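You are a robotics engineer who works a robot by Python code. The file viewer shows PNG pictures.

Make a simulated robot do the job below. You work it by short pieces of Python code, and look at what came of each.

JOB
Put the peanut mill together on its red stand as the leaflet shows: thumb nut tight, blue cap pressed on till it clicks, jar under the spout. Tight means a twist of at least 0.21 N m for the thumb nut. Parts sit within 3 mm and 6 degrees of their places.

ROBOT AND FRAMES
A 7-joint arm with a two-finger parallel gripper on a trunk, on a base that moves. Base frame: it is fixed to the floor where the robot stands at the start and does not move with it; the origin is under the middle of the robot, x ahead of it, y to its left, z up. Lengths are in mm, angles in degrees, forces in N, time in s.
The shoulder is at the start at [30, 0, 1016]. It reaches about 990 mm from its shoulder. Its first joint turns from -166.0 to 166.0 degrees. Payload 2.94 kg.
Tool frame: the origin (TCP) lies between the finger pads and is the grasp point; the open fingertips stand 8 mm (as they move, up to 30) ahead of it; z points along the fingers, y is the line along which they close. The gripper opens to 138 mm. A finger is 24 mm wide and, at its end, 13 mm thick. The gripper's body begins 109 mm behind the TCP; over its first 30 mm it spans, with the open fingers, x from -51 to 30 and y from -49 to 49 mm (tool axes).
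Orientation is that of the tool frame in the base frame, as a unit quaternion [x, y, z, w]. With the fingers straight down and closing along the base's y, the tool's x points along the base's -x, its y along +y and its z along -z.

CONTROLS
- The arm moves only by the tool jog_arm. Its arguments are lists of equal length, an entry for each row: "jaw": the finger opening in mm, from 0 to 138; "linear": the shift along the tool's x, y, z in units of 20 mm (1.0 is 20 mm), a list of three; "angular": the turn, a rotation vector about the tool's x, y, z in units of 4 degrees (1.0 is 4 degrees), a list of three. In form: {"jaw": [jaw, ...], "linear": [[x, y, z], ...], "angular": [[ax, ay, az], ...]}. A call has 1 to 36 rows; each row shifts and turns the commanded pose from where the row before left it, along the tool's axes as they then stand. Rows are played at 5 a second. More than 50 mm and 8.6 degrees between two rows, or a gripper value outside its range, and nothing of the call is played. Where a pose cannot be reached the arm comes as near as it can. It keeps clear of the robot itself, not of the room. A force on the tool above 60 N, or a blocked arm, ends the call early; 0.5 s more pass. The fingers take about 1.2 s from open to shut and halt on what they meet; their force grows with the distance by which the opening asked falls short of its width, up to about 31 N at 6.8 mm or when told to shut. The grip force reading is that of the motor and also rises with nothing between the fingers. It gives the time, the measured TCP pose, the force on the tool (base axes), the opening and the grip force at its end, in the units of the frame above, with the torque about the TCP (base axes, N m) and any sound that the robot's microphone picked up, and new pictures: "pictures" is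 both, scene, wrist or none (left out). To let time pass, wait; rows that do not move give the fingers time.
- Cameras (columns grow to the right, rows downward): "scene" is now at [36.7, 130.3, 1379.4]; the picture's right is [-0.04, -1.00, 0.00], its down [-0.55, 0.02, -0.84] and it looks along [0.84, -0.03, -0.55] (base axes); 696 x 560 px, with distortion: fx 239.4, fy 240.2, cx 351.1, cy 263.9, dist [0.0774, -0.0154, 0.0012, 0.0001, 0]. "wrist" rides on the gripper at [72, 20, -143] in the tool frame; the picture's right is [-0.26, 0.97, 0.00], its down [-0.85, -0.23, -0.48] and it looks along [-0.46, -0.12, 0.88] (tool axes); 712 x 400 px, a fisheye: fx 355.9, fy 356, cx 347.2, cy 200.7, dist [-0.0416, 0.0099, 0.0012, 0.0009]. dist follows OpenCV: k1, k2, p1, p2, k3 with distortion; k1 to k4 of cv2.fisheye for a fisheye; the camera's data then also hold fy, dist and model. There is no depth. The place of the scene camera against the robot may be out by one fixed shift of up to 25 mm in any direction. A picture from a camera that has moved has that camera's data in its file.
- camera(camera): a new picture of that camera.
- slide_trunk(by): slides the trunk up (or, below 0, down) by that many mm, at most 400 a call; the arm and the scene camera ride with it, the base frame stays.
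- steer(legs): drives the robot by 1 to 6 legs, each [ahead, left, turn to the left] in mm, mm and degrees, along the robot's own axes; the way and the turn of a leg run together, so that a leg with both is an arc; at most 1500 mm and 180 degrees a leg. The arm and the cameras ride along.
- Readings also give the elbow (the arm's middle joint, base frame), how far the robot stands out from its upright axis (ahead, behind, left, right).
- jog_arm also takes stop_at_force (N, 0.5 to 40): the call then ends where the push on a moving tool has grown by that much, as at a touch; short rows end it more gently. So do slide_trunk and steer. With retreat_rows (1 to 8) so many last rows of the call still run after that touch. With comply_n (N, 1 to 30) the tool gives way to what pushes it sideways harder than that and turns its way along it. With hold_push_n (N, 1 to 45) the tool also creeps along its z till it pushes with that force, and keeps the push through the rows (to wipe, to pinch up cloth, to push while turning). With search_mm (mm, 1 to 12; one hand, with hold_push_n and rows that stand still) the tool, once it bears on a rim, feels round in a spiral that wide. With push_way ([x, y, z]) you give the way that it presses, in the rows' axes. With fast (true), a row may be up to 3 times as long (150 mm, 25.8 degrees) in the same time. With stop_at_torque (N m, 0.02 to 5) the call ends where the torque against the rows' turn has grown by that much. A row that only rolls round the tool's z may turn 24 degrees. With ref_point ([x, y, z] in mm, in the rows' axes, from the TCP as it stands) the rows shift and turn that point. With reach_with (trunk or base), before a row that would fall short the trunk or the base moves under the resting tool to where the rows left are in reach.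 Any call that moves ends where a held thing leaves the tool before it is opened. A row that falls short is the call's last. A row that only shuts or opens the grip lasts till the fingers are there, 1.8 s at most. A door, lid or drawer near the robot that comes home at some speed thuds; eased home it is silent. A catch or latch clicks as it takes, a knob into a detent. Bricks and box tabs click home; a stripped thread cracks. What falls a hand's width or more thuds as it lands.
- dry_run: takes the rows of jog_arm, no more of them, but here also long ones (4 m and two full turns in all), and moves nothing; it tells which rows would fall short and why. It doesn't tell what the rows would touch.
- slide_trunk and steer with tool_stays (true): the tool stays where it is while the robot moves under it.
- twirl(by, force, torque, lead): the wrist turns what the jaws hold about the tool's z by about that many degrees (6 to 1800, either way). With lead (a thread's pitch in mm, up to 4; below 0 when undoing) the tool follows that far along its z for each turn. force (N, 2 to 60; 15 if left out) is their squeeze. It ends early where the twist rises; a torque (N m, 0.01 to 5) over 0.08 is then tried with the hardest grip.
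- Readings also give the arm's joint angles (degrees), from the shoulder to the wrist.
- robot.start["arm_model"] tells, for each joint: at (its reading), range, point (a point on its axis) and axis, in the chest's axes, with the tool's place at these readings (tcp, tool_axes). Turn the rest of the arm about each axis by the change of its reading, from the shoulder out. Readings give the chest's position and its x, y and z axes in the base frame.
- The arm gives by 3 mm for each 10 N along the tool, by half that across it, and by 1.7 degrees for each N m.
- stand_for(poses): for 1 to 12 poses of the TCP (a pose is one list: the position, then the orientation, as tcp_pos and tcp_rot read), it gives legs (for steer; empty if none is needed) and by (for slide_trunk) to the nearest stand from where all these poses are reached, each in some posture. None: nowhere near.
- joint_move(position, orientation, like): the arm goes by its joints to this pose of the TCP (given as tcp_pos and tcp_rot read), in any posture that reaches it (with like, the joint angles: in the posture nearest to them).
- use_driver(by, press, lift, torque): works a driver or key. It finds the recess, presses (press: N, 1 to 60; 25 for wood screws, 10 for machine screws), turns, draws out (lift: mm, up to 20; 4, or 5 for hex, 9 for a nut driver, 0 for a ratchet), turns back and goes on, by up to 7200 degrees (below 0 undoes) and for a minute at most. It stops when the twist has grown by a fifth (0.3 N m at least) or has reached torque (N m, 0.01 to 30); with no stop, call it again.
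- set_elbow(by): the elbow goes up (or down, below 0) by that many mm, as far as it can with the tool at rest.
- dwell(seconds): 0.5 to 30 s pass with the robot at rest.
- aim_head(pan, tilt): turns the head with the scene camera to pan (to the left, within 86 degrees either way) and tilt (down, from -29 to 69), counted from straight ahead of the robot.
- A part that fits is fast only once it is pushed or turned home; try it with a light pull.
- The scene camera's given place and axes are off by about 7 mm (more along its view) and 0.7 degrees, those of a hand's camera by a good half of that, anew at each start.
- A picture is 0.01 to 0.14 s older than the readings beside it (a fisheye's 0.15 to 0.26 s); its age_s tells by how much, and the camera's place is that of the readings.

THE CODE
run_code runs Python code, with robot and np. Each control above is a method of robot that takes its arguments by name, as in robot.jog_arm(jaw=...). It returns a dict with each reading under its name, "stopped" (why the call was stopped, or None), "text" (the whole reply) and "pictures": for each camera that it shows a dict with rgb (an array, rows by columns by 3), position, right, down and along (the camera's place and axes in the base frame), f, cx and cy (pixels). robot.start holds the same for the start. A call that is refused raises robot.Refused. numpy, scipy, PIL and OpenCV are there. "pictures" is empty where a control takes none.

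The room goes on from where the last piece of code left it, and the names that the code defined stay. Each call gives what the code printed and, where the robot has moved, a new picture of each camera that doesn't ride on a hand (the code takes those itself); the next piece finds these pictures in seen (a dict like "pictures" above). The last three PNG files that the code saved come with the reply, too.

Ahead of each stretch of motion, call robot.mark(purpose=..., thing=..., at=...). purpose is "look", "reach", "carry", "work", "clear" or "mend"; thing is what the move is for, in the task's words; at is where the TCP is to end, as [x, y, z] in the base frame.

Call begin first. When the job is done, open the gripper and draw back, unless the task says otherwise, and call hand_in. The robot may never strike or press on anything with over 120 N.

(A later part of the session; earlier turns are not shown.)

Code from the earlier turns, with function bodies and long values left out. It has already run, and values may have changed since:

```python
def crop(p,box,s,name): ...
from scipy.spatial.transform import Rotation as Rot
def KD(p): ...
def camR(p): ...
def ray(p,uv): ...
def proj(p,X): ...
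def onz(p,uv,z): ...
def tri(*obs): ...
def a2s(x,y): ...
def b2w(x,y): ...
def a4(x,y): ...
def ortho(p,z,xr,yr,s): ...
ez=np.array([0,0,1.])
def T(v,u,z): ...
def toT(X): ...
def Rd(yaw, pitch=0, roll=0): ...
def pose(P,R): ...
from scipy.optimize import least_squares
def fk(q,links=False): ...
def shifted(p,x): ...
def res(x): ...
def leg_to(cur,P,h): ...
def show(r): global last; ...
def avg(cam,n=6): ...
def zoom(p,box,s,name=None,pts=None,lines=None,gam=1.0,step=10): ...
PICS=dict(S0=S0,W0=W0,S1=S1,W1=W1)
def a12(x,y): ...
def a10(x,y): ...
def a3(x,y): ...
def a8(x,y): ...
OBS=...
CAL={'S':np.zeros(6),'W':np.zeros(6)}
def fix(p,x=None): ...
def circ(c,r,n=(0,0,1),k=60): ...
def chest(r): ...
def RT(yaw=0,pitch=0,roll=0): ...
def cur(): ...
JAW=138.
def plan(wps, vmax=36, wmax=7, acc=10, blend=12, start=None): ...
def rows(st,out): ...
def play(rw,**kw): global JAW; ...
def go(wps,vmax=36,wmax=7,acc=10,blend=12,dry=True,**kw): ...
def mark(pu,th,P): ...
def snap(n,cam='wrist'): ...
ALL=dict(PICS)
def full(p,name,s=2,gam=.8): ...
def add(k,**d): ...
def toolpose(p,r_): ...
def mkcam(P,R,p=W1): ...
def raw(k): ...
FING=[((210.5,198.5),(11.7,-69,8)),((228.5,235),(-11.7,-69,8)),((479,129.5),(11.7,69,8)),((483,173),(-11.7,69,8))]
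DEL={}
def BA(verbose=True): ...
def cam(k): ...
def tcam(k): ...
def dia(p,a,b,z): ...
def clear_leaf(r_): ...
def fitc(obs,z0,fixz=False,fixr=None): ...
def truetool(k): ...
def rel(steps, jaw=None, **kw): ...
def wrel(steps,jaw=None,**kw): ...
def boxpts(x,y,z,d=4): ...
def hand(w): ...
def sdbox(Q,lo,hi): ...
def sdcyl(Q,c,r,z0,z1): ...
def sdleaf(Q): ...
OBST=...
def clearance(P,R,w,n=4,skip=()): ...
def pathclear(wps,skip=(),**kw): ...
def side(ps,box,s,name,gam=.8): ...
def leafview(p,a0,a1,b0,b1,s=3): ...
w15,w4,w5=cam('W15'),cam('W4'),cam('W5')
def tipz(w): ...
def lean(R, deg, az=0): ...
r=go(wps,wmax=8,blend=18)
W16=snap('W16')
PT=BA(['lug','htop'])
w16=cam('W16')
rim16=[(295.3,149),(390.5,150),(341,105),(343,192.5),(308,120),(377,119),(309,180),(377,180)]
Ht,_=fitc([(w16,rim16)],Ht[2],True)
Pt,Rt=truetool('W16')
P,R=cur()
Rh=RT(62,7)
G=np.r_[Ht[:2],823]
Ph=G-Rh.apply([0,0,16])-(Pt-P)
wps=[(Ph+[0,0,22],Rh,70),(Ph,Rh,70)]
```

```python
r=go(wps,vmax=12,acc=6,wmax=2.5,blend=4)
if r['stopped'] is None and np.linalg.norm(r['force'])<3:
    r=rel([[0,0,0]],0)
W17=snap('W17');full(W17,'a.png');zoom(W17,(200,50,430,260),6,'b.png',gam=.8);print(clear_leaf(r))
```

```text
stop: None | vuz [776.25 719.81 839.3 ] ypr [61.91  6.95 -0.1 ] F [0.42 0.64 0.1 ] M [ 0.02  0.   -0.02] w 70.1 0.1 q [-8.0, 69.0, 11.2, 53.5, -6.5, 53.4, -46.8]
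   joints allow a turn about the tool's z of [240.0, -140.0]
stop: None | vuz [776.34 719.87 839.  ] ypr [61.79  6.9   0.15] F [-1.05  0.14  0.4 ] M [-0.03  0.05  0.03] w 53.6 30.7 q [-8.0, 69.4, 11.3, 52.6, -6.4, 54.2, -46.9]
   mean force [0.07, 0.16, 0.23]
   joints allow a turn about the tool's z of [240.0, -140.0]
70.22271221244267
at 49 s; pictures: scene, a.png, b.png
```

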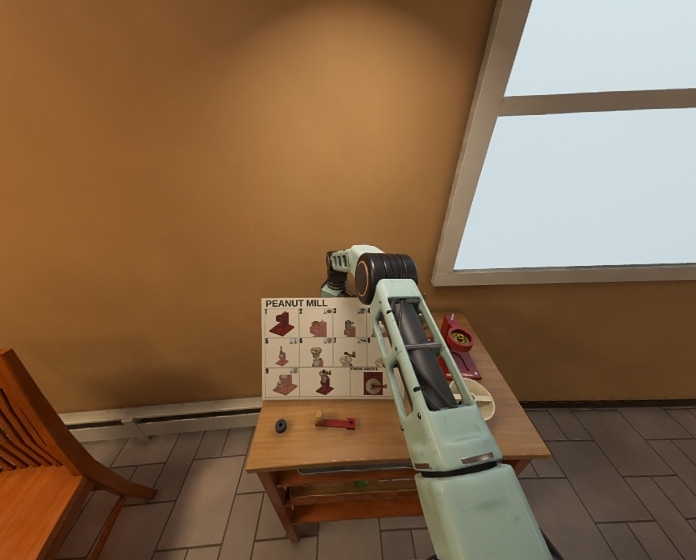

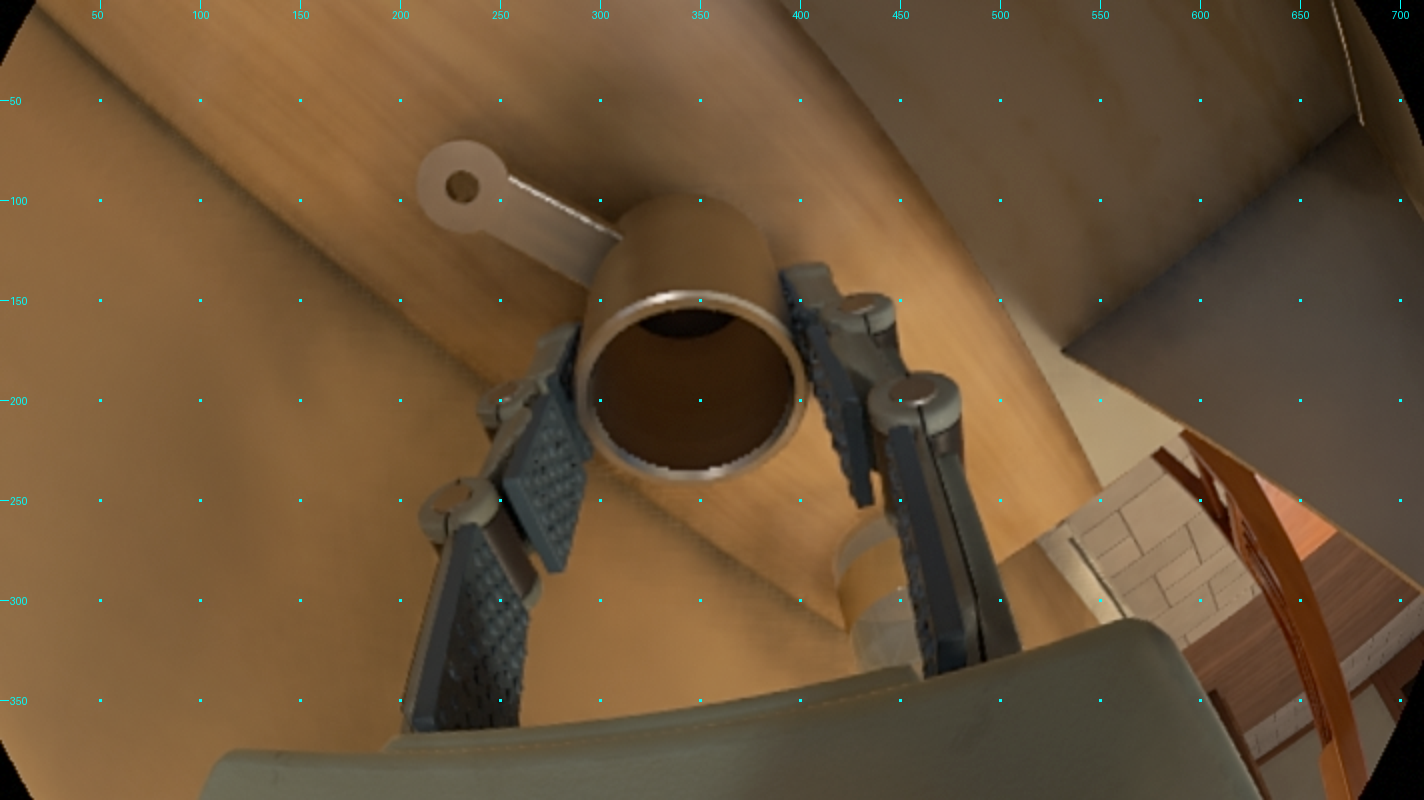

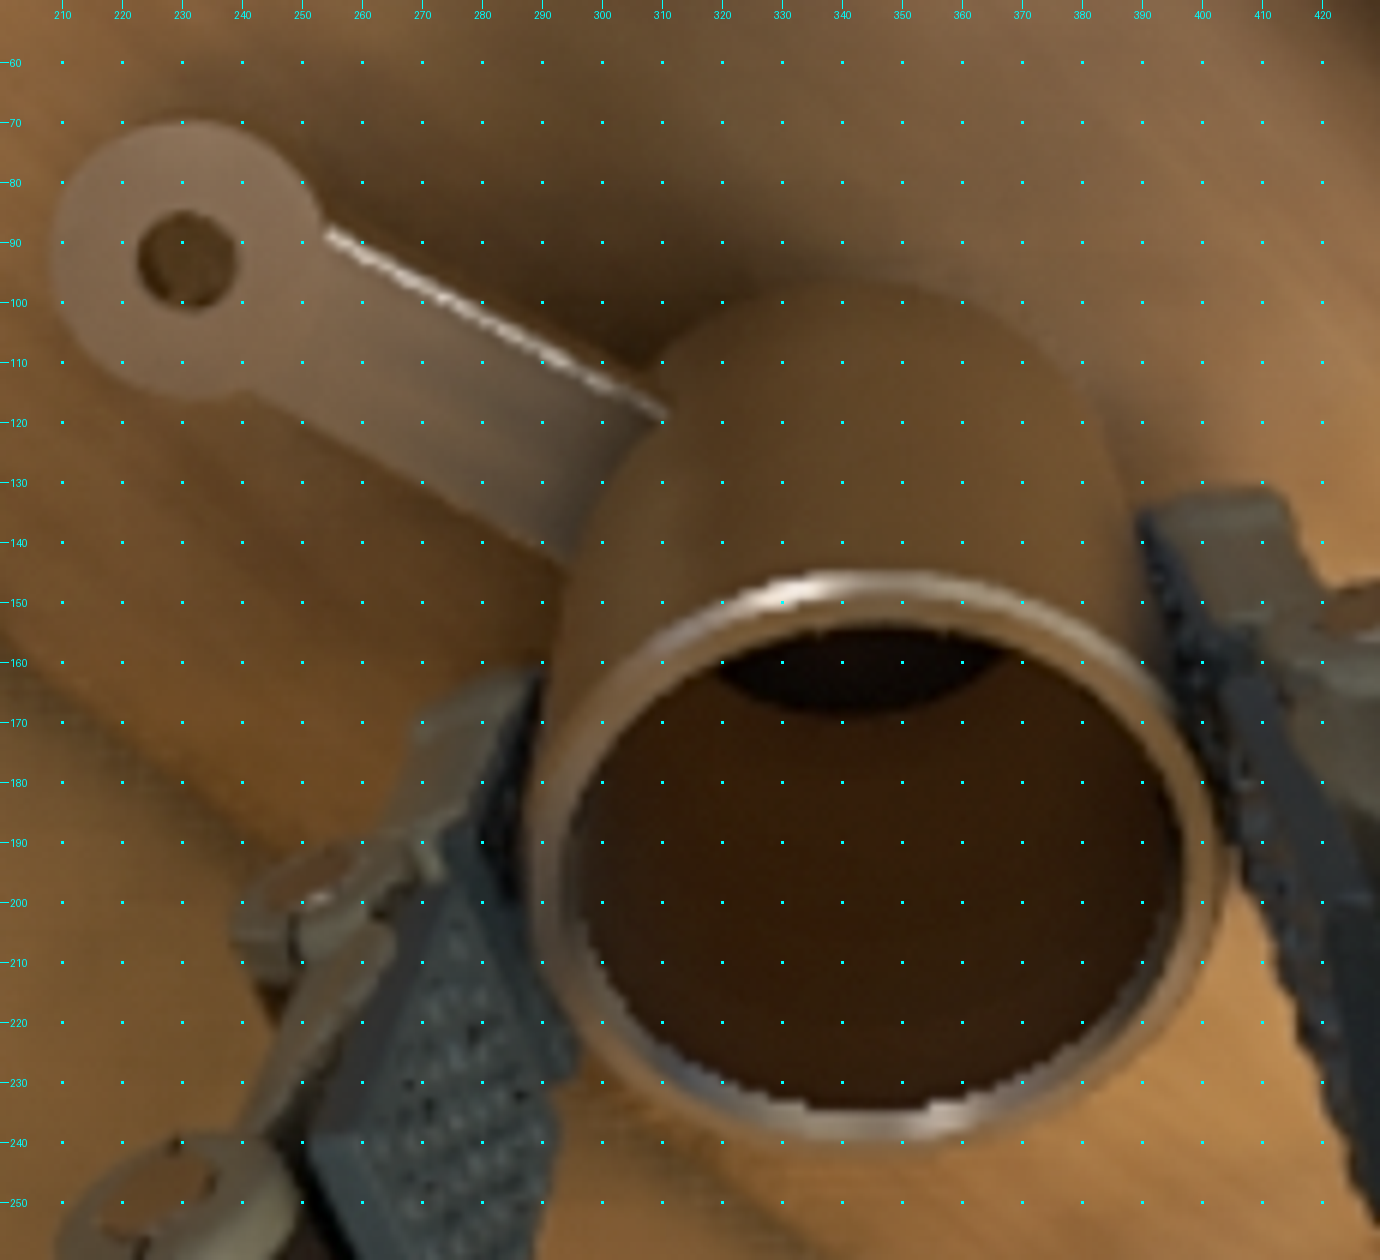

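```python
w=cam('W17');Pt,Rt=truetool('W17')
rim17=[(286,192),(405,192),(345,144.3),(345,242),(303,160),(388,159),(304,228),(387,227)]
Ht,_=fitc([(w,rim17)],838,True)
Hb,_=fitc([(w,[(308,110),(322,100),(340,96.3),(360,100),(378,113)])],777.5,True)
Lg=onz(w,(230.9,93.1),797);print(toT(Lg),np.linalg.norm((Lg-Ht)[:2]))
HtT,HbT,LgT=[Rt.inv().apply(x-Pt) for x in(Ht,np.r_[(Hb[:2]+Ht[:2])/2,777],Lg)];upT=Rt.inv().apply(ez);print(HtT,HbT,LgT)
def az(d): d=toT(d);return np.degrees(np.arctan2(d[1],d[0]))
C0=T(620.2,313.3,0);ST=PT['studtop'];turn=az(ST-C0)-az(Lg-Ht);print(turn,toT(ST))
_hand=hand;HELD=None
def hand(w):
    h=_hand(w)
    if HELD is not None:h['held']=HELD
    return h
def pathclear(wps,skip=(),w=None,**kw):
    st,out=plan(wps,**kw);return sorted((clearance(P,R,w or j,1,skip)[0],i) for i,(P,R,j) in enumerate(out))[:5],len(out)
HELD=Rt.inv().apply(np.concatenate([circ(np.r_[Ht[:2],z],27.3) for z in(777,790,810,838)]+[circ(np.r_[Lg[:2]*a+Ht[:2]*(1-a),z],14) for z in(791,797) for a in(1,.75,.5)])-Pt)
P,R=cur();Rz=lambda a:Rot.from_euler('z',a,degrees=True)
Rp=Rz(turn)*R;Pp=C0+[0,0,926]-Rp.apply(HbT);print(toT(Pp))
wps=[(T(772,715,885),R),(T(768,530,985),R),(T(735,440,1025),Rz(turn*.3)*R),(Pp+T(15,15,35),Rp),(Pp+T(0,0,18),Rp),(Pp,Rp)]
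kw=dict(vmax=30,acc=8,blend=12)
for sk in(('table',),('table','wall'),('table','wall','leaf')):print(pathclear(wps,sk,54,**kw))
print(robot.dry_run(**rows(*plan(wps,**kw)))['text'])
```

```text
circle [778.06 723.06 838.  ] dia 56.08 rms 0.15
circle [777.29 721.18 777.5 ] dia 55.37 rms 0.1
[793.51 652.1  797.  ] 72.61615825882572
[-2.91 -0.34  1.18] [ 5.42 -0.59 61.62] [ 56.92 -47.47  35.12]
78.89255334492829 [690.38 314.73 930.97]
[621.5  311.69 987.82]
([((8.9, 'body', 'wall'), 0), ((10.2, 'body', 'wall'), 1), ((11.0, 'held', 'stud'), 25), ((12.1, 'body', 'wall'), 2), ((13.6, 'body', 'wall'), 3)], 26)
([((11.0, 'held', 'stud'), 25), ((14.1, 'held', 'stud'), 24), ((19.0, 'cam', 'leaf'), 2), ((19.3, 'cam', 'leaf'), 3), ((20.1, 'cam', 'leaf'), 4)], 26)
([((11.0, 'held', 'stud'), 25), ((14.1, 'held', 'stud'), 24), ((23.3, 'held', 'stud'), 23), ((30.4, 'held', 'auger'), 12), ((32.0, 'held', 'auger'), 11)], 26)
every row is in reach
at 49 s; pictures: scene
```

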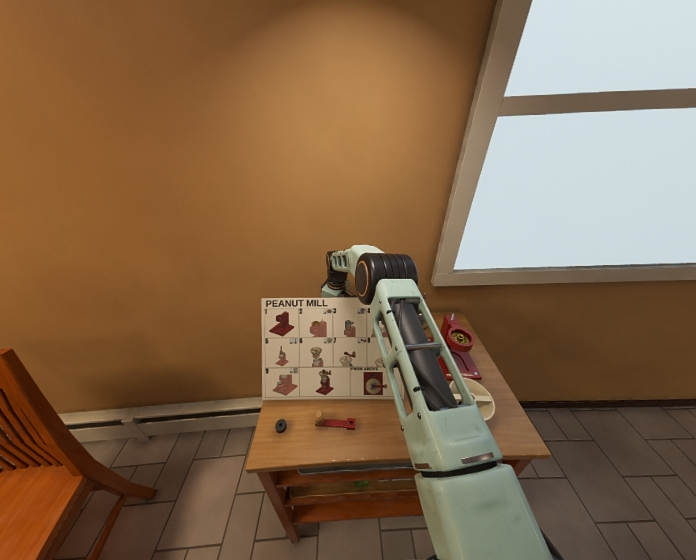

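```python
INT={'W':np.zeros(4),'S':np.zeros(4)}
def intr(p,x):
    q=dict(p);q['f']=p['f']*(1+x[0]/100);q['fy']=p['fy']*(1+x[0]/100);q['cx']=p['cx']+x[2];q['cy']=p['cy']+x[3];d=np.array(p['dist'],float).copy();d[0]+=x[1]/100;q['dist']=d;return q
def BA(verbose=True,si=(1,1,2,2)):
    names=[n for n in OBS if len(OBS[n])>1];pn=list(PICS);RW={k:raw(k) for k in pn};TC=mkcam([0,0,0],Rot.identity())
    X0=np.array([tri(*[(cam(k),uv) for k,uv in OBS[n].items()])[0] for n in names])
    IDX={k:[j for j,n in enumerate(names) if k in OBS[n]] for k in pn};UV={k:np.array([OBS[names[j]][k] for j in IDX[k]]) for k in pn}
    sg=np.array([[.6,.6,.6,.08,.08,.08] if k[0]=='W' else [1,1,1,.1,.1,.1] for k in pn])
    sc=[names.index(n) for n in('sFR','sFL','sBL','sBR')];N=20
    def f(x):
        d=x[N:N+6*len(pn)].reshape(-1,6);X=x[N+6*len(pn):].reshape(-1,3);o=[]
        for i,k in enumerate(pn):
            e,I=(x[:6],x[16:20]) if k[0]=='S' else (x[6:12],x[12:16])
            if IDX[k]:o.append(((proj(intr(fix(RW[k],e+d[i]),I),X[IDX[k]])-UV[k])/.4).ravel())
        o.append((proj(intr(fix(TC,x[6:12]),x[12:16]),[b for a,b in FING])-[a for a,b in FING]).ravel()/.8)
        o.append(np.diff(X[sc,2])/.1)
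        return np.r_[np.concatenate(o),x[:3]/15,x[3:6]/.5,x[6:9]/2.5,x[9:12]/.35,x[12:16]/si,x[16:20]/si,(d/sg).ravel()]
    so=least_squares(f,np.r_[CAL['S'],CAL['W'],INT['W'],INT['S'],np.array([DEL.get(k,np.zeros(6)) for k in pn]).ravel(),X0.ravel()],loss='soft_l1',f_scale=2,ftol=1e-5)
    CAL['S']=so.x[:6];CAL['W']=so.x[6:12];INT['W']=so.x[12:16];INT['S']=so.x[16:20];X=so.x[N+6*len(pn):].reshape(-1,3)
    for i,k in enumerate(pn):DEL[k]=so.x[N+6*i:N+6+6*i]
    print(CAL,INT,round(so.cost,1),'cam in tool',fix(TC)['position'])
    P={n:X[i] for i,n in enumerate(names)}
    for n in (names if verbose is True else verbose): print(n,toT(P[n]),{k:round(float(np.linalg.norm(proj(cam(k),P[n])-uv)),1) for k,uv in OBS[n].items()})
    return P
def cam(k): return intr(fix(raw(k),CAL[k[0]]+DEL.get(k,0)),INT[k[0]])
def tcam(k='W1'): return intr(fix(mkcam([0,0,0],Rot.identity(),ALL[k])),INT['W'])
PT=BA([],si=(1e-3,)*4)
PT=BA()
```

```text
{'S': array([ 3.39, 14.35,  1.98, -0.02, -0.56, -0.12]), 'W': array([ 1.88,  1.06, -3.44, -0.51,  0.14,  0.17])} {'W': array([ 0., -0.,  0., -0.]), 'S': array([-0.,  0., -0., -0.])} 139.4 cam in tool [  73.88   20.8  -146.33]
{'S': array([ 3.88, 13.65,  4.48, -0.15, -0.58, -0.11]), 'W': array([ 1.87,  0.95, -3.69, -0.34,  0.41,  0.16])} {'W': array([ 0.15, -0.16,  1.59, -1.25]), 'S': array([-0.37,  0.19,  0.05,  0.43])} 136.6 cam in tool [  74.1    20.85 -146.5 ]
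sFR [573.12 260.43 790.11] {'W1': 0.1, 'W0': 0.5, 'S1': 0.1, 'S0': 0.1, 'W3': 0.1, 'W2': 0.0, 'W7': 0.2, 'S7': 0.2, 'W15': 0.5}
sBR [707.1  262.31 790.07] {'W1': 0.2, 'W0': 0.3, 'S0': 0.4, 'W3': 0.2, 'W2': 0.2, 'W7': 0.2}
sFL [571.21 364.83 790.08] {'W0': 0.5, 'S1': 0.1, 'W3': 0.2, 'W2': 0.4, 'S7': 0.2, 'W8': 0.4, 'W12': 0.1, 'W15': 0.1, 'W14': 0.6}
sBL [705.06 366.75 790.06] {'S1': 0.2, 'S0': 0.6, 'W3': 0.1, 'W4': 0.5, 'W5': 0.3, 'W7': 0.5, 'S7': 0.2, 'W8': 0.2, 'W15': 0.5}
hop [470.09 338.12 848.59] {'S1': 0.3, 'S0': 0.3, 'W1': 0.7, 'W2': 0.5, 'W8': 0.5, 'W12': 0.1, 'W15': 0.7}
ring [620.22 313.87 905.76] {'S1': 0.6, 'S0': 0.4, 'W1': 0.2, 'W3': 0.2, 'W2': 0.2, 'W7': 0.5, 'S7': 0.4}
stud [690.1  314.79 909.34] {'S1': 0.3, 'S0': 0.5, 'W1': 0.4, 'W3': 0.3, 'W2': 0.3, 'W15': 1.4}
studtop [690.47 314.7  930.71] {'S1': 0.2, 'S0': 0.4, 'W3': 0.2, 'W2': 0.4, 'W12': 0.1, 'W15': 0.3}
cap [761.2  458.28 791.45] {'S1': 0.1, 'S0': 0.1, 'W3': 0.8, 'W4': 0.4, 'W5': 0.4, 'W7': 0.7}
shafttop [790.02 381.02 936.56] {'S1': 0.0, 'S0': 0.2, 'W2': 0.2, 'W4': 0.1, 'S7': 0.7}
burrtop [788.29 380.7  837.7 ] {'S1': 0.3, 'S0': 0.3}
lTL [ 665.88  918.6  1041.9 ] {'S1': 0.0, 'S0': 0.0}
lTR [ 653.83  500.31 1042.16] {'S1': 0.3, 'S0': 0.3, 'W3': 0.5, 'W2': 0.2, 'W7': 0.3, 'W15': 0.1}
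lBR [503.46 503.55 780.68] {'S1': 0.3, 'S0': 0.4, 'W1': 0.7, 'W2': 1.1, 'W8': 0.9}
lBL [515.91 923.74 784.86] {'S1': 0.4, 'S0': 1.0, 'W2': 0.8}
nut [442.74 851.99 792.99] {'S1': 0.3, 'S0': 0.2, 'W0': 0.1, 'W2': 0.3}
crank [442.73 663.75 785.6 ] {'S1': 0.1, 'S0': 0.4, 'W0': 0.9, 'W1': 1.8, 'W2': 0.6}
tFR [373.51 171.5  775.53] {'S1': 0.1, 'S0': 0.5, 'W0': 0.3, 'W1': 0.1, 'W2': 0.6, 'W12': 0.1, 'W15': 0.9}
tFL [362.24 914.06 782.82] {'S1': 0.2, 'S0': 0.6}
disc [792.64 524.4  779.2 ] {'W3': 0.3, 'S0': 0.1, 'W4': 0.2, 'W5': 0.2}
lug [793.37 654.35 796.48] {'W3': 0.4, 'W1': 1.8, 'W4': 0.4, 'W5': 0.4, 'W7': 0.4, 'W15': 0.2, 'W16': 0.5}
foot [689.51 491.49 795.22] {'W3': 0.0, 'W7': 0.0}
casing [828.88 337.23 940.97] {'W3': 0.8, 'W2': 0.6, 'S0': 0.6, 'S1': 0.2, 'W7': 0.5, 'W12': 0.5}
spout [620.28 313.65 870.85] {'W3': 0.3, 'W2': 0.2, 'W7': 0.2}
boss [792.74 524.66 793.27] {'W4': 0.4, 'W3': 0.4, 'W5': 0.4}
htop [776.27 722.86 839.51] {'W4': 0.3, 'W15': 0.4, 'W16': 0.4}
disc2 [669.2  359.74 791.76] {'W7': 0.2, 'S7': 0.2, 'W8': 0.1}
boss2 [669.32 359.38 805.78] {'W7': 0.4, 'W8': 0.2}
boss3 [620.35 312.42 905.25] {'W15': 0.2, 'W14': 0.1}
at 49 s; pictures: none, as the robot has not moved
```

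```python
_BA=BA
def BA(v=True): return _BA(v,si=(1e-3,)*4)
INT={'W':np.zeros(4),'S':np.zeros(4)};PT=BA([])
w=cam('W17');Pt,Rt=truetool('W17');dl=4.5
Ht,_=fitc([(w,rim17)],838+dl,True)
Hb,_=fitc([(w,[(308,110),(322,100),(340,96.3),(360,100),(378,113)])],777.5+dl,True,27)
Lg=onz(w,(230.9,93.1),797+dl);print(toT(Lg),np.linalg.norm((Lg-Ht)[:2]))
HtT,HbT,LgT=[Rt.inv().apply(x-Pt) for x in(Ht,np.r_[(Hb[:2]+Ht[:2])/2,777+dl],Lg)]
turn=az(ST-C0)-az(Lg-(Ht+Hb)/2);P,R=cur()
Rp=Rz(turn)*R;Pp=C0+[0,0,926]-Rp.apply(HbT);print(toT(Pp),turn)
wps=[(T(772,715,885),R),(T(768,530,985),R),(T(735,440,1025),Rz(turn*.3)*R),(Pp+T(15,15,38),Rp),(Pp+T(0,0,20),Rp),(Pp,Rp)]
mark('carry','mill housing',Pp-[0,0,35])
r=go(wps,**kw)
W18=snap('W18');S18=snap('S18','scene');full(W18,'a.png');zoom(W18,(190,40,430,260),6,'b.png',gam=.8)
```

```text
{'S': array([ 3.39, 14.35,  1.98, -0.02, -0.56, -0.12]), 'W': array([ 1.88,  1.06, -3.44, -0.51,  0.14,  0.17])} {'W': array([ 0., -0.,  0., -0.]), 'S': array([-0.,  0., -0., -0.])} 139.4 cam in tool [  73.88   20.8  -146.33]
circle [776.05 720.7  842.5 ] dia 54.18 rms 0.15
circle [775.89 719.59 782.  ] dia 54.0 rms 0.09
[791.56 652.16 801.5 ] 70.27585002315962
[619.9  313.76 983.32] 78.25550365418133
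stop: None | vuz [619.12 313.49 981.8 ] ypr [140.29   6.88  -0.03] F [-0.53  0.25 -1.2 ] M [-0.    0.02 -0.01] w 53.6 30.8 q [42.1, 45.9, 27.4, 78.4, -18.6, 67.1, -153.0]
   joints allow a turn about the tool's z of [360.0, -40.0]
at 55 s; pictures: scene, a.png, b.png
```

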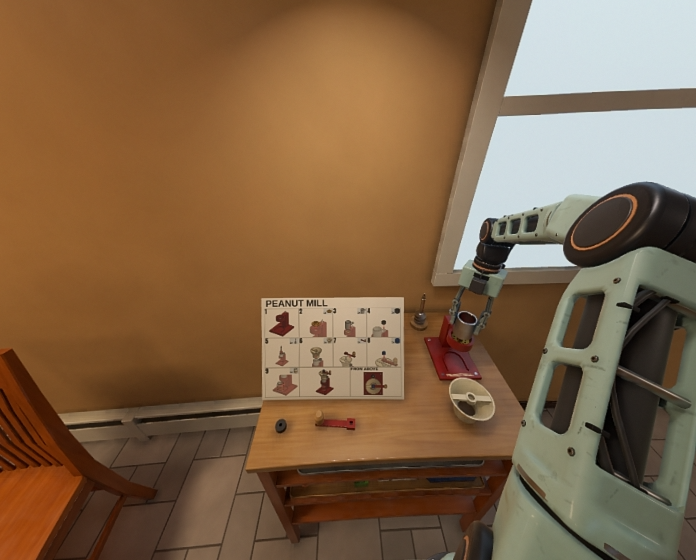

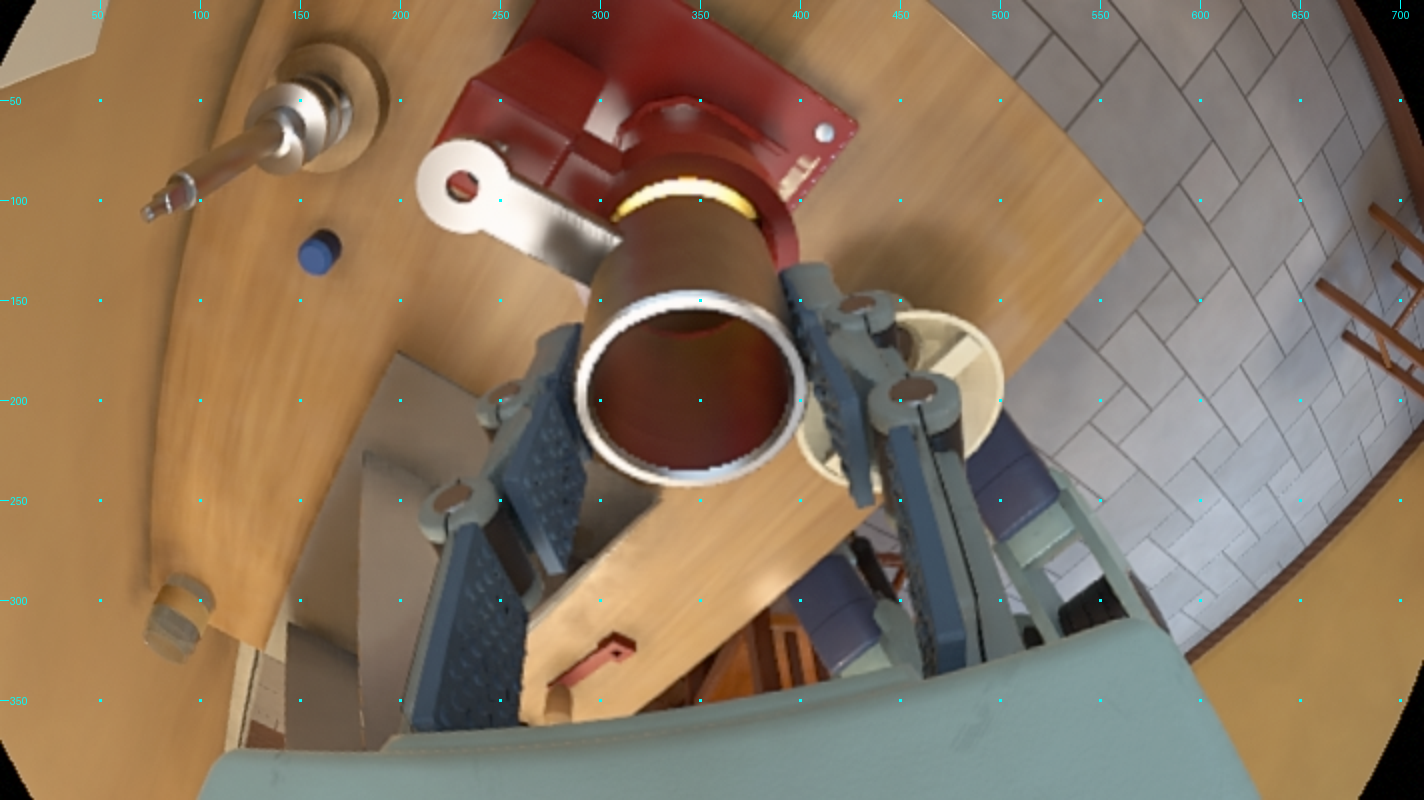

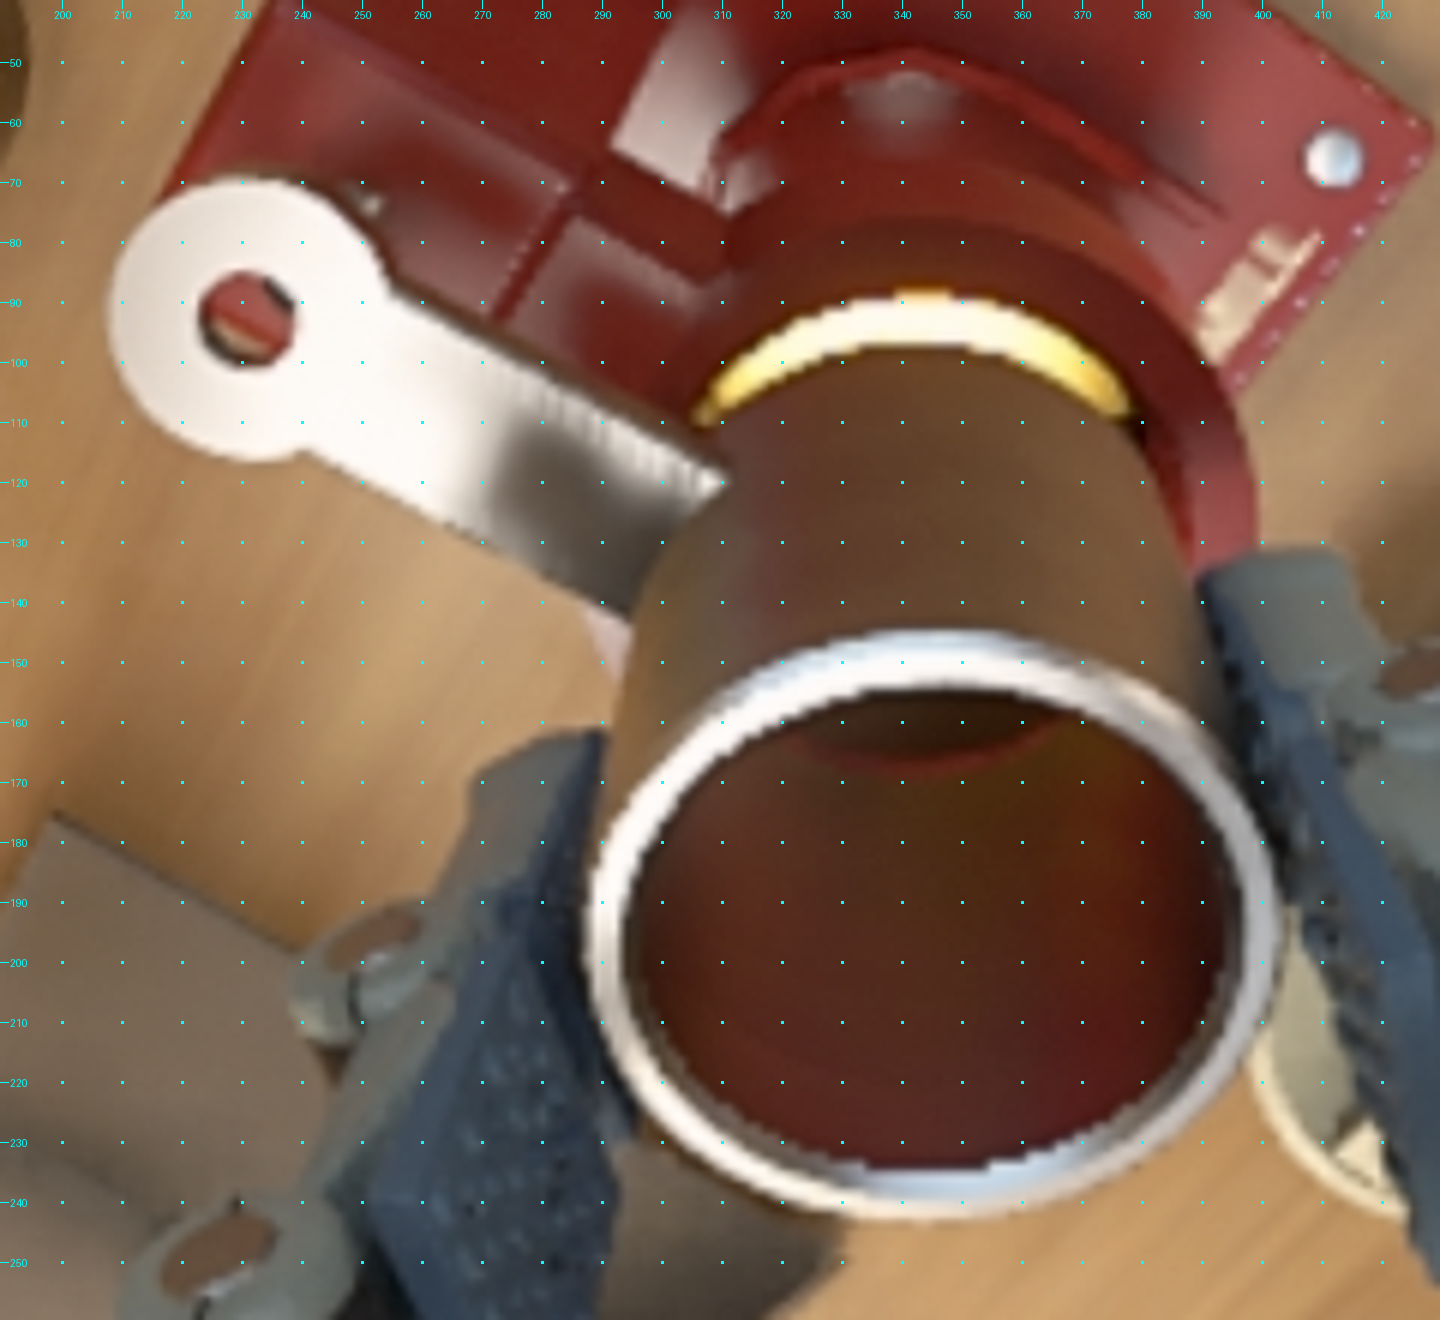

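```python
zoom(W18,(30,0,210,150),7,'a.png',gam=.8)
zoom(S18,(400,270,520,390),9,'c.png',gam=.7)
add('W18',sFR=(412,66),cap=b2w(315,258),shafttop=b2w(148,214),casing=b2w(94,53),tFR=b2w(1143,228),crank=b2w(616,652))
PT=BA(['ring','studtop','sFR','cap','shafttop','casing','tFR','crank'])
w=cam('W18');Pt,Rt=truetool('W18')
c1,_=fitc([(w,[(399.3,127),(395,108),(382,90),(365,79.5),(343,75.7),(322,80),(290,150)])],905.7,True)
c2,_=fitc([(w,[(388,131),(343,87.3),(325,91),(362,91.5),(378,104),(305,108)])],905.7,True)
hb,lg=Pt+Rt.apply(HbT),Pt+Rt.apply(LgT);print(toT(hb),toT(lg),toT(PT['studtop']),toT(Pt))
zoom(W18,(200,30,420,170),7,'b.png',gam=.6,lines=[proj(w,circ(PT['ring'],37.5)),proj(w,circ(PT['studtop'],4)),proj(w,circ(PT['studtop']-[0,0,24],4)),proj(w,circ(hb,27))])
```

```text
{'S': array([ 4.16, 13.67,  1.61, -0.05, -0.59,  0.05]), 'W': array([ 1.43,  1.66, -3.65, -0.33,  0.2 ,  0.22])} {'W': array([-0., -0.,  0., -0.]), 'S': array([-0.,  0., -0., -0.])} 152.6 cam in tool [  73.59   20.25 -146.8 ]
ring [619.87 313.84 905.58] {'S1': 0.6, 'S0': 0.4, 'W1': 0.1, 'W3': 0.2, 'W2': 0.2, 'W7': 0.4, 'S7': 0.5}
studtop [690.04 314.56 930.45] {'S1': 0.1, 'S0': 0.5, 'W3': 0.2, 'W2': 0.3, 'W12': 0.1, 'W15': 0.3}
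sFR [572.31 260.84 790.02] {'W1': 0.2, 'W0': 0.5, 'S1': 0.1, 'S0': 0.1, 'W3': 0.1, 'W2': 0.1, 'W7': 0.1, 'S7': 0.2, 'W15': 0.4, 'W18': 0.2}
cap [760.47 458.56 792.09] {'S1': 0.1, 'S0': 0.1, 'W3': 0.8, 'W4': 0.4, 'W5': 0.4, 'W7': 0.9, 'W18': 0.3}
shafttop [790.27 380.59 936.05] {'S1': 0.0, 'S0': 0.1, 'W2': 0.4, 'W4': 0.1, 'S7': 0.7, 'W18': 0.2}
casing [830.51 336.42 938.85] {'W3': 1.1, 'W2': 0.1, 'S0': 0.4, 'S1': 0.3, 'W7': 1.0, 'W12': 0.6, 'W18': 0.5}
tFR [372.64 172.19 774.85] {'S1': 0.0, 'S0': 0.5, 'W0': 0.3, 'W1': 0.2, 'W2': 0.4, 'W12': 0.1, 'W15': 0.7, 'W18': 0.3}
crank [442.23 663.85 787.12] {'S1': 0.1, 'S0': 0.4, 'W0': 1.3, 'W1': 1.7, 'W2': 0.5, 'W18': 0.2}
circle [618.4  315.26 905.7 ] dia 75.56 rms 0.17
circle [618.29 314.62 905.7 ] dia 58.94 rms 0.26
[620.85 312.83 925.5 ] [690.51 314.48 945.75] [690.04 314.56 930.45] [620.34 313.23 982.82]
at 55 s; pictures: a.png, c.png, b.png
```

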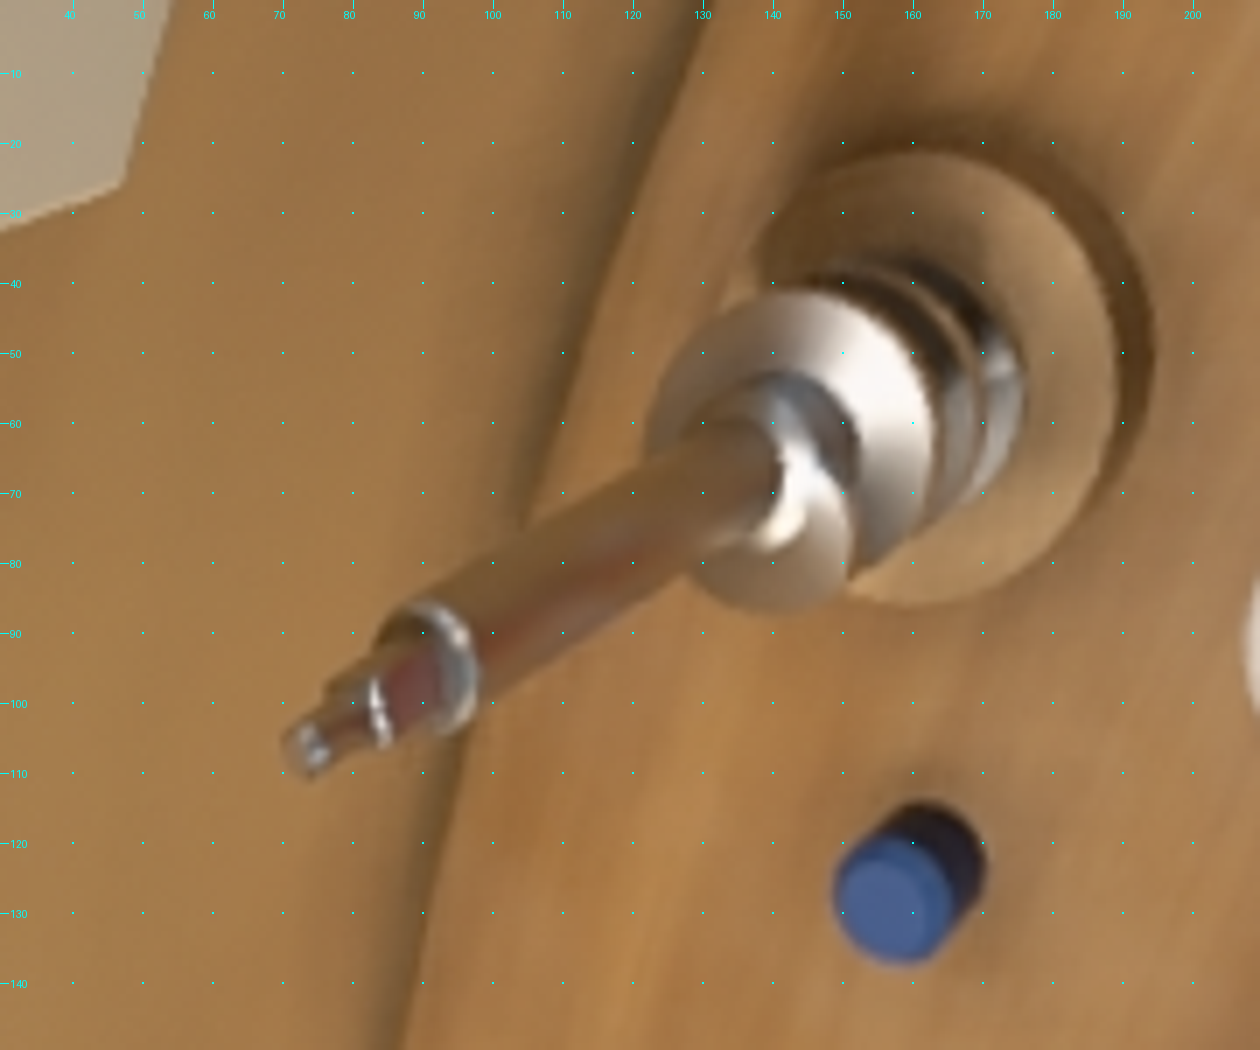

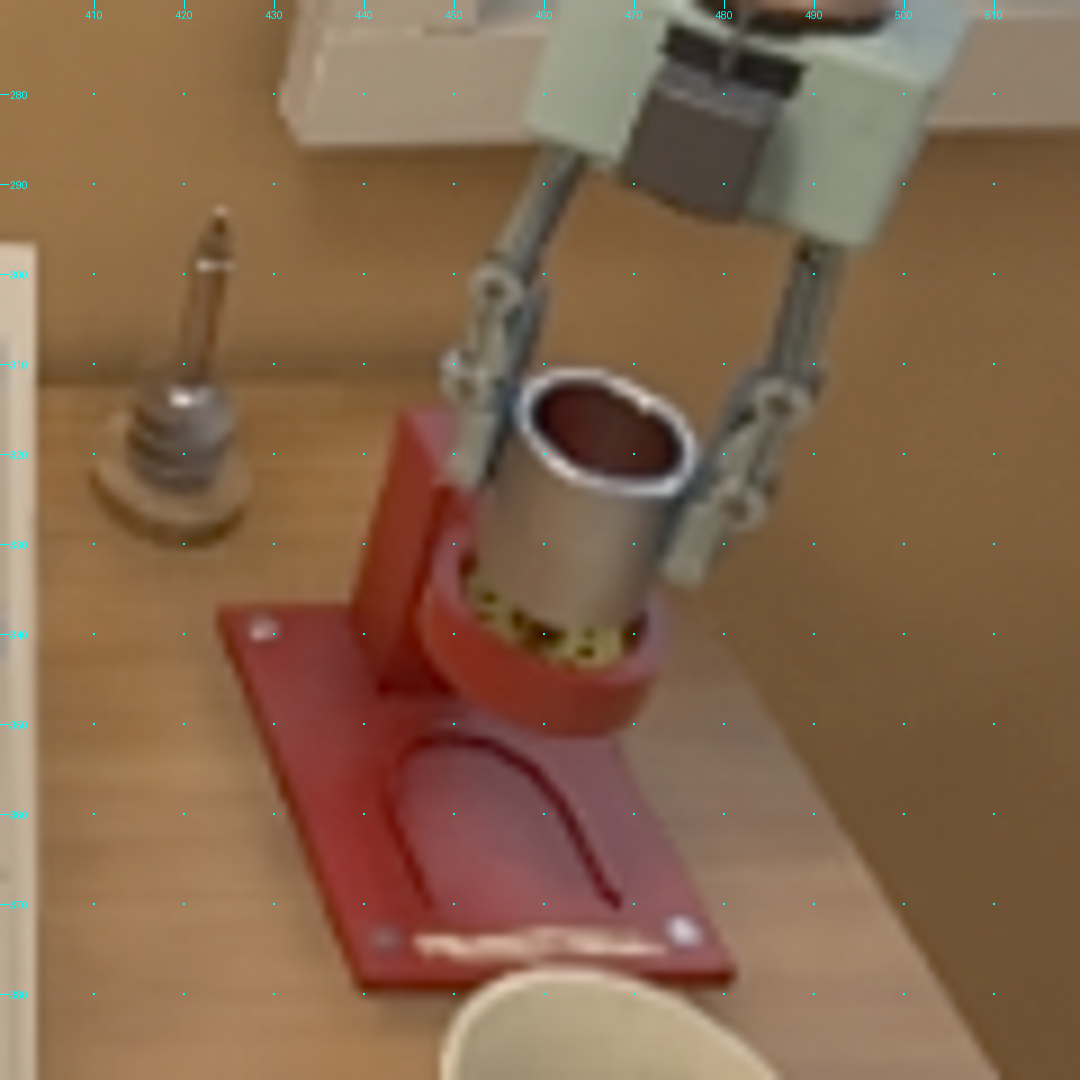

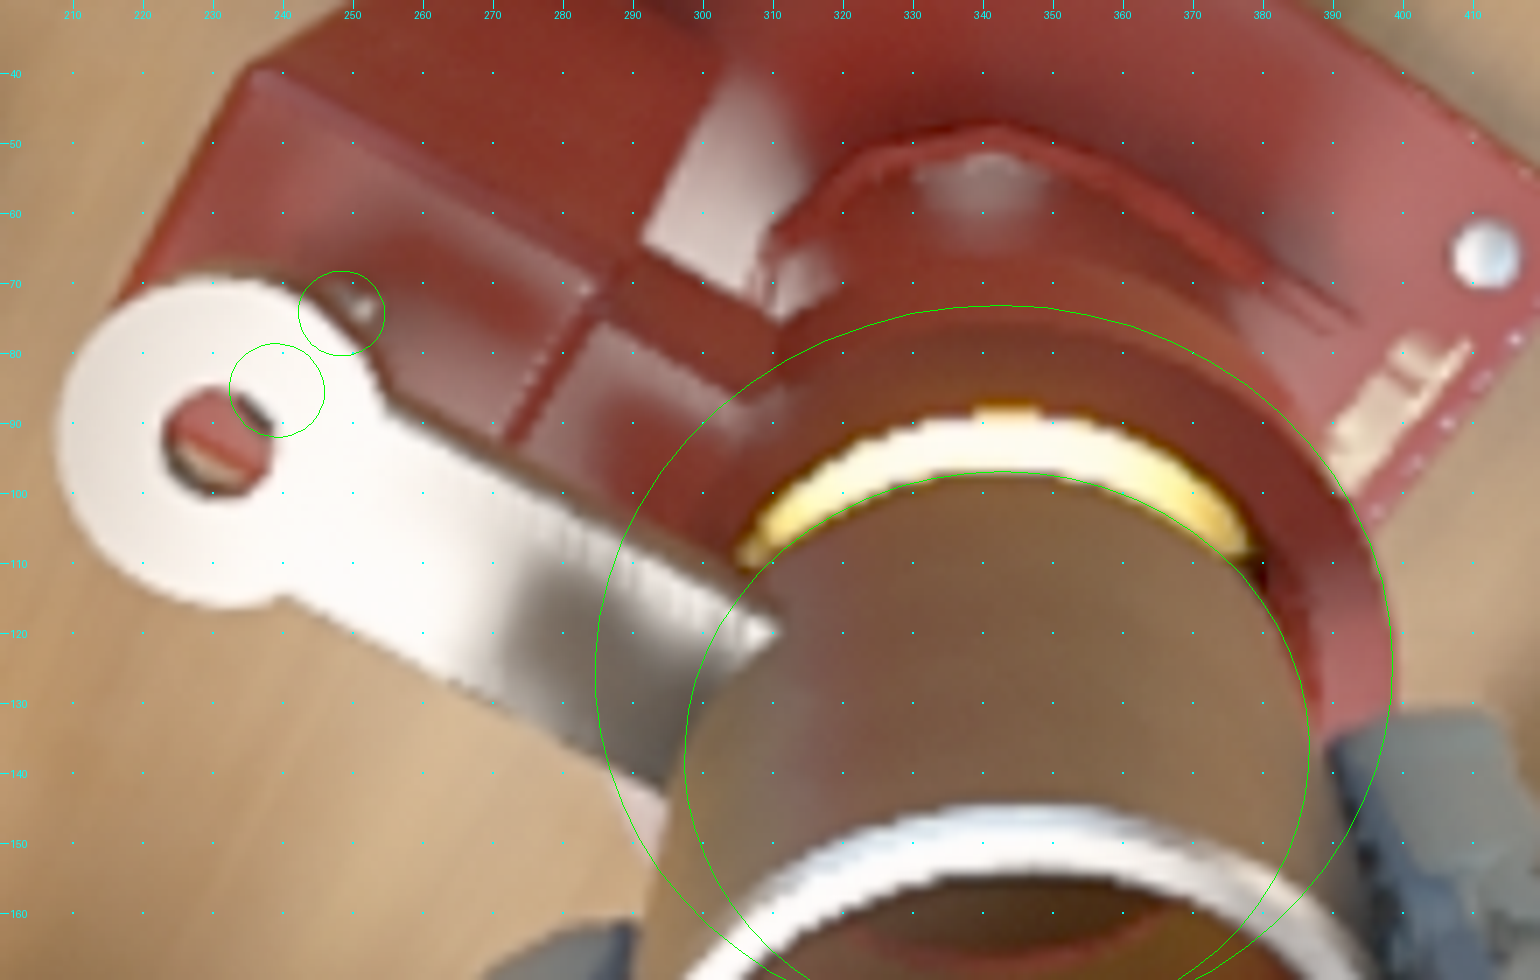

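```python
def wmove(steps,jaw=None,about=None,**kw):
    # steps: (dv,du,dz[,dyaw]) in the table frame; the yaw turns about the vertical through 'about' (tool frame)
    st=cur();P,R=st;out=[];ab=np.zeros(3) if about is None else np.array(about)
    for i,s in enumerate(steps):
        R2=Rz(s[3])*R if len(s)>3 else R
        P=P+R.apply(ab)-R2.apply(ab)+T(*s[:3]);R=R2
        out.append((P,R,float(JAW if jaw is None else (jaw[i] if isinstance(jaw,list) else jaw))))
    return play(rows(st,out),**kw)
r=wmove([(-.9,.8,-2,-.4)]+[(0,0,-3)]*13,about=HbT,stop_at_force=3)
W19=snap('W19');zoom(W19,(190,40,430,260),6,'b.png',gam=.7)
```

```text
stop: stopped in row 11: the force on the tool changed by as much as was asked; the commanded pose now lies on the row's line, as far along as the tool got | vuz [619.92 312.82 955.3 ] ypr [139.88   6.88  -0.01] F [-0.25  0.56 -1.6 ] M [-0.04  0.04  0.01] w 53.6 30.8 q [41.8, 48.0, 26.6, 79.5, -19.4, 64.0, -152.2]
   joints allow a turn about the tool's z of [360.0, -40.0]
   stopped in row 11 the force on the tool changed by as much as was asked; the commanded pose now lies on the row's line, as far along as the tool got
at 58 s; pictures: scene, b.png
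```

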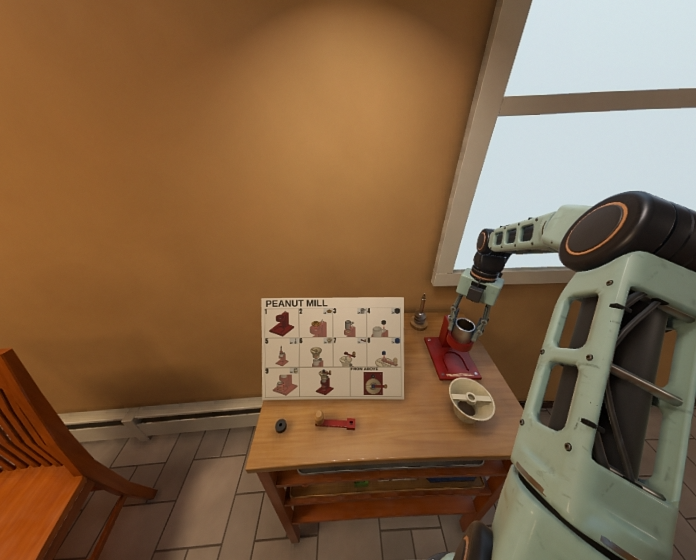

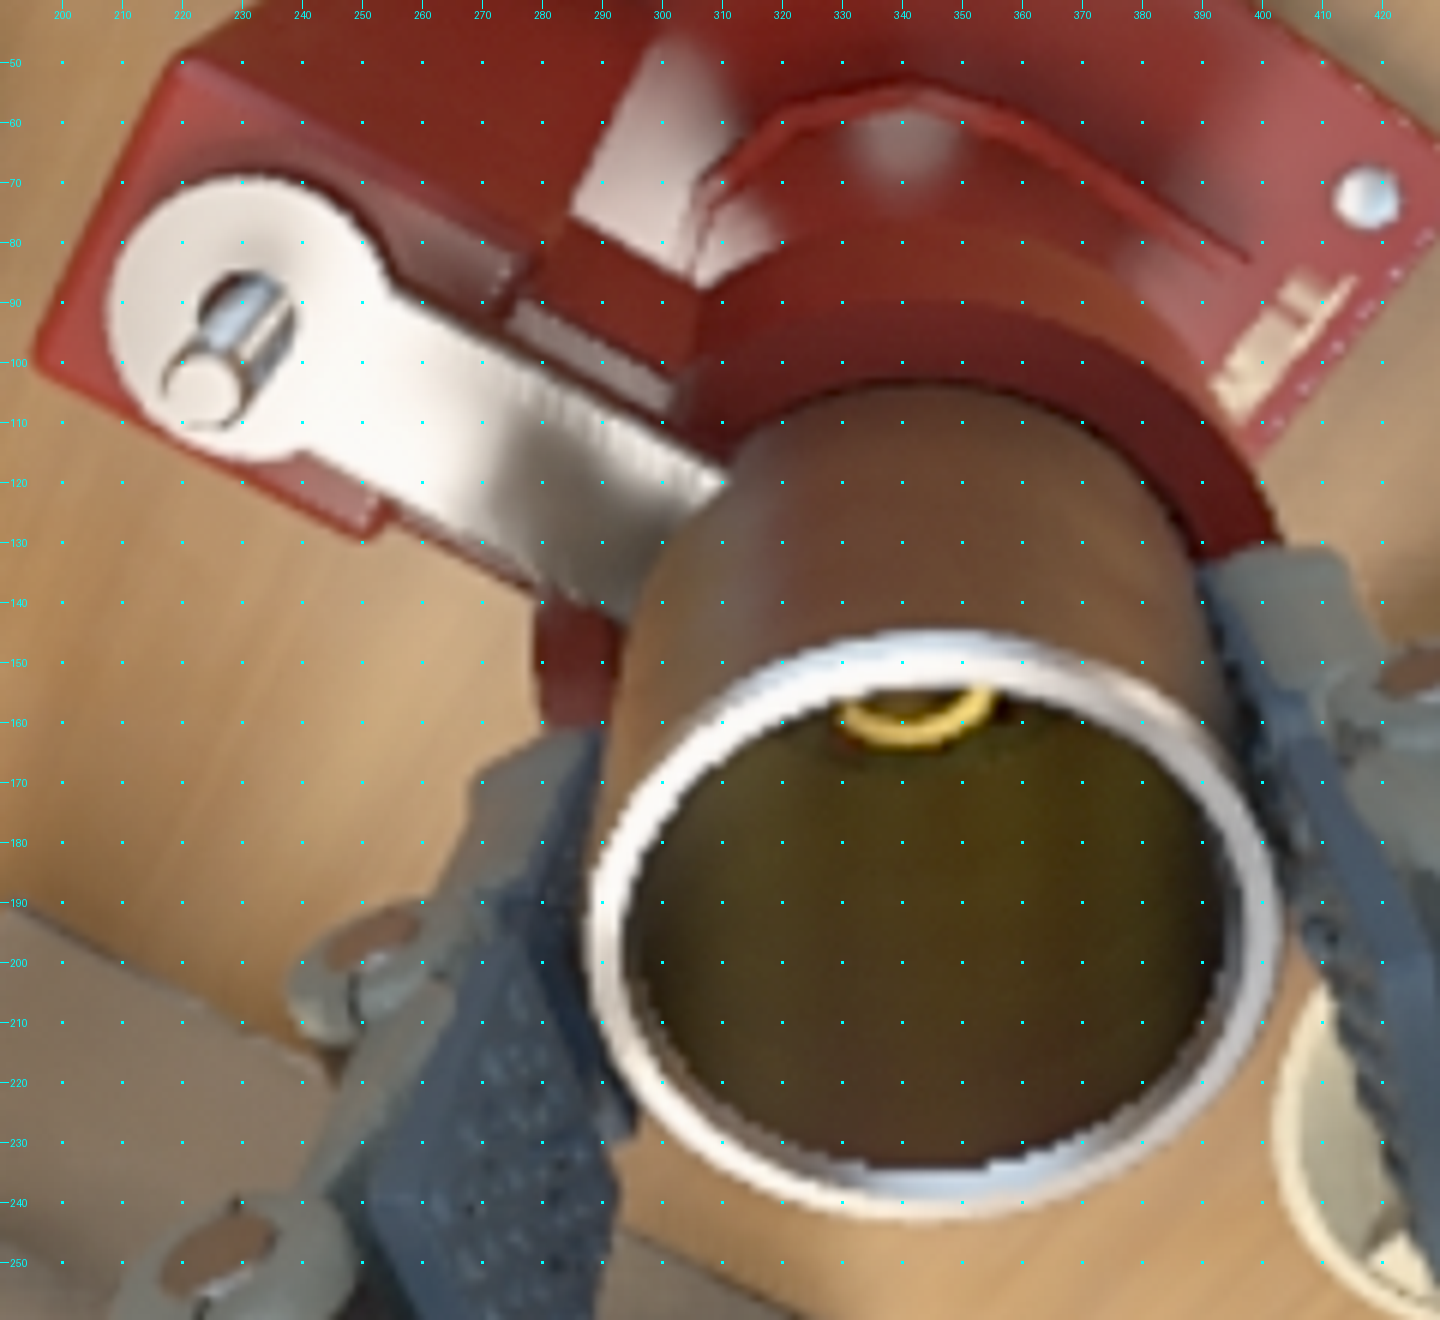

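```python
mark('work','mill housing',cur()[0])
r=wmove([(0,0,-1.3),(0,0,-1.2),(0,0,0),(0,0,0)])
W20=snap('W20');side((W19,W20),(190,40,320,160),6,'a.png',.7)
```

```text
stop: None | vuz [620.09 313.29 955.1 ] ypr [139.87   6.81   0.09] F [-0.61 -0.89  3.  ] M [-0.01  0.02  0.02] w 53.6 30.5 q [41.7, 48.0, 26.6, 79.5, -19.4, 63.9, -152.1]
   mean force [-0.52, 0.57, 4.38]
   joints allow a turn about the tool's z of [360.0, -40.0]
at 59 s; pictures: scene, a.png
```

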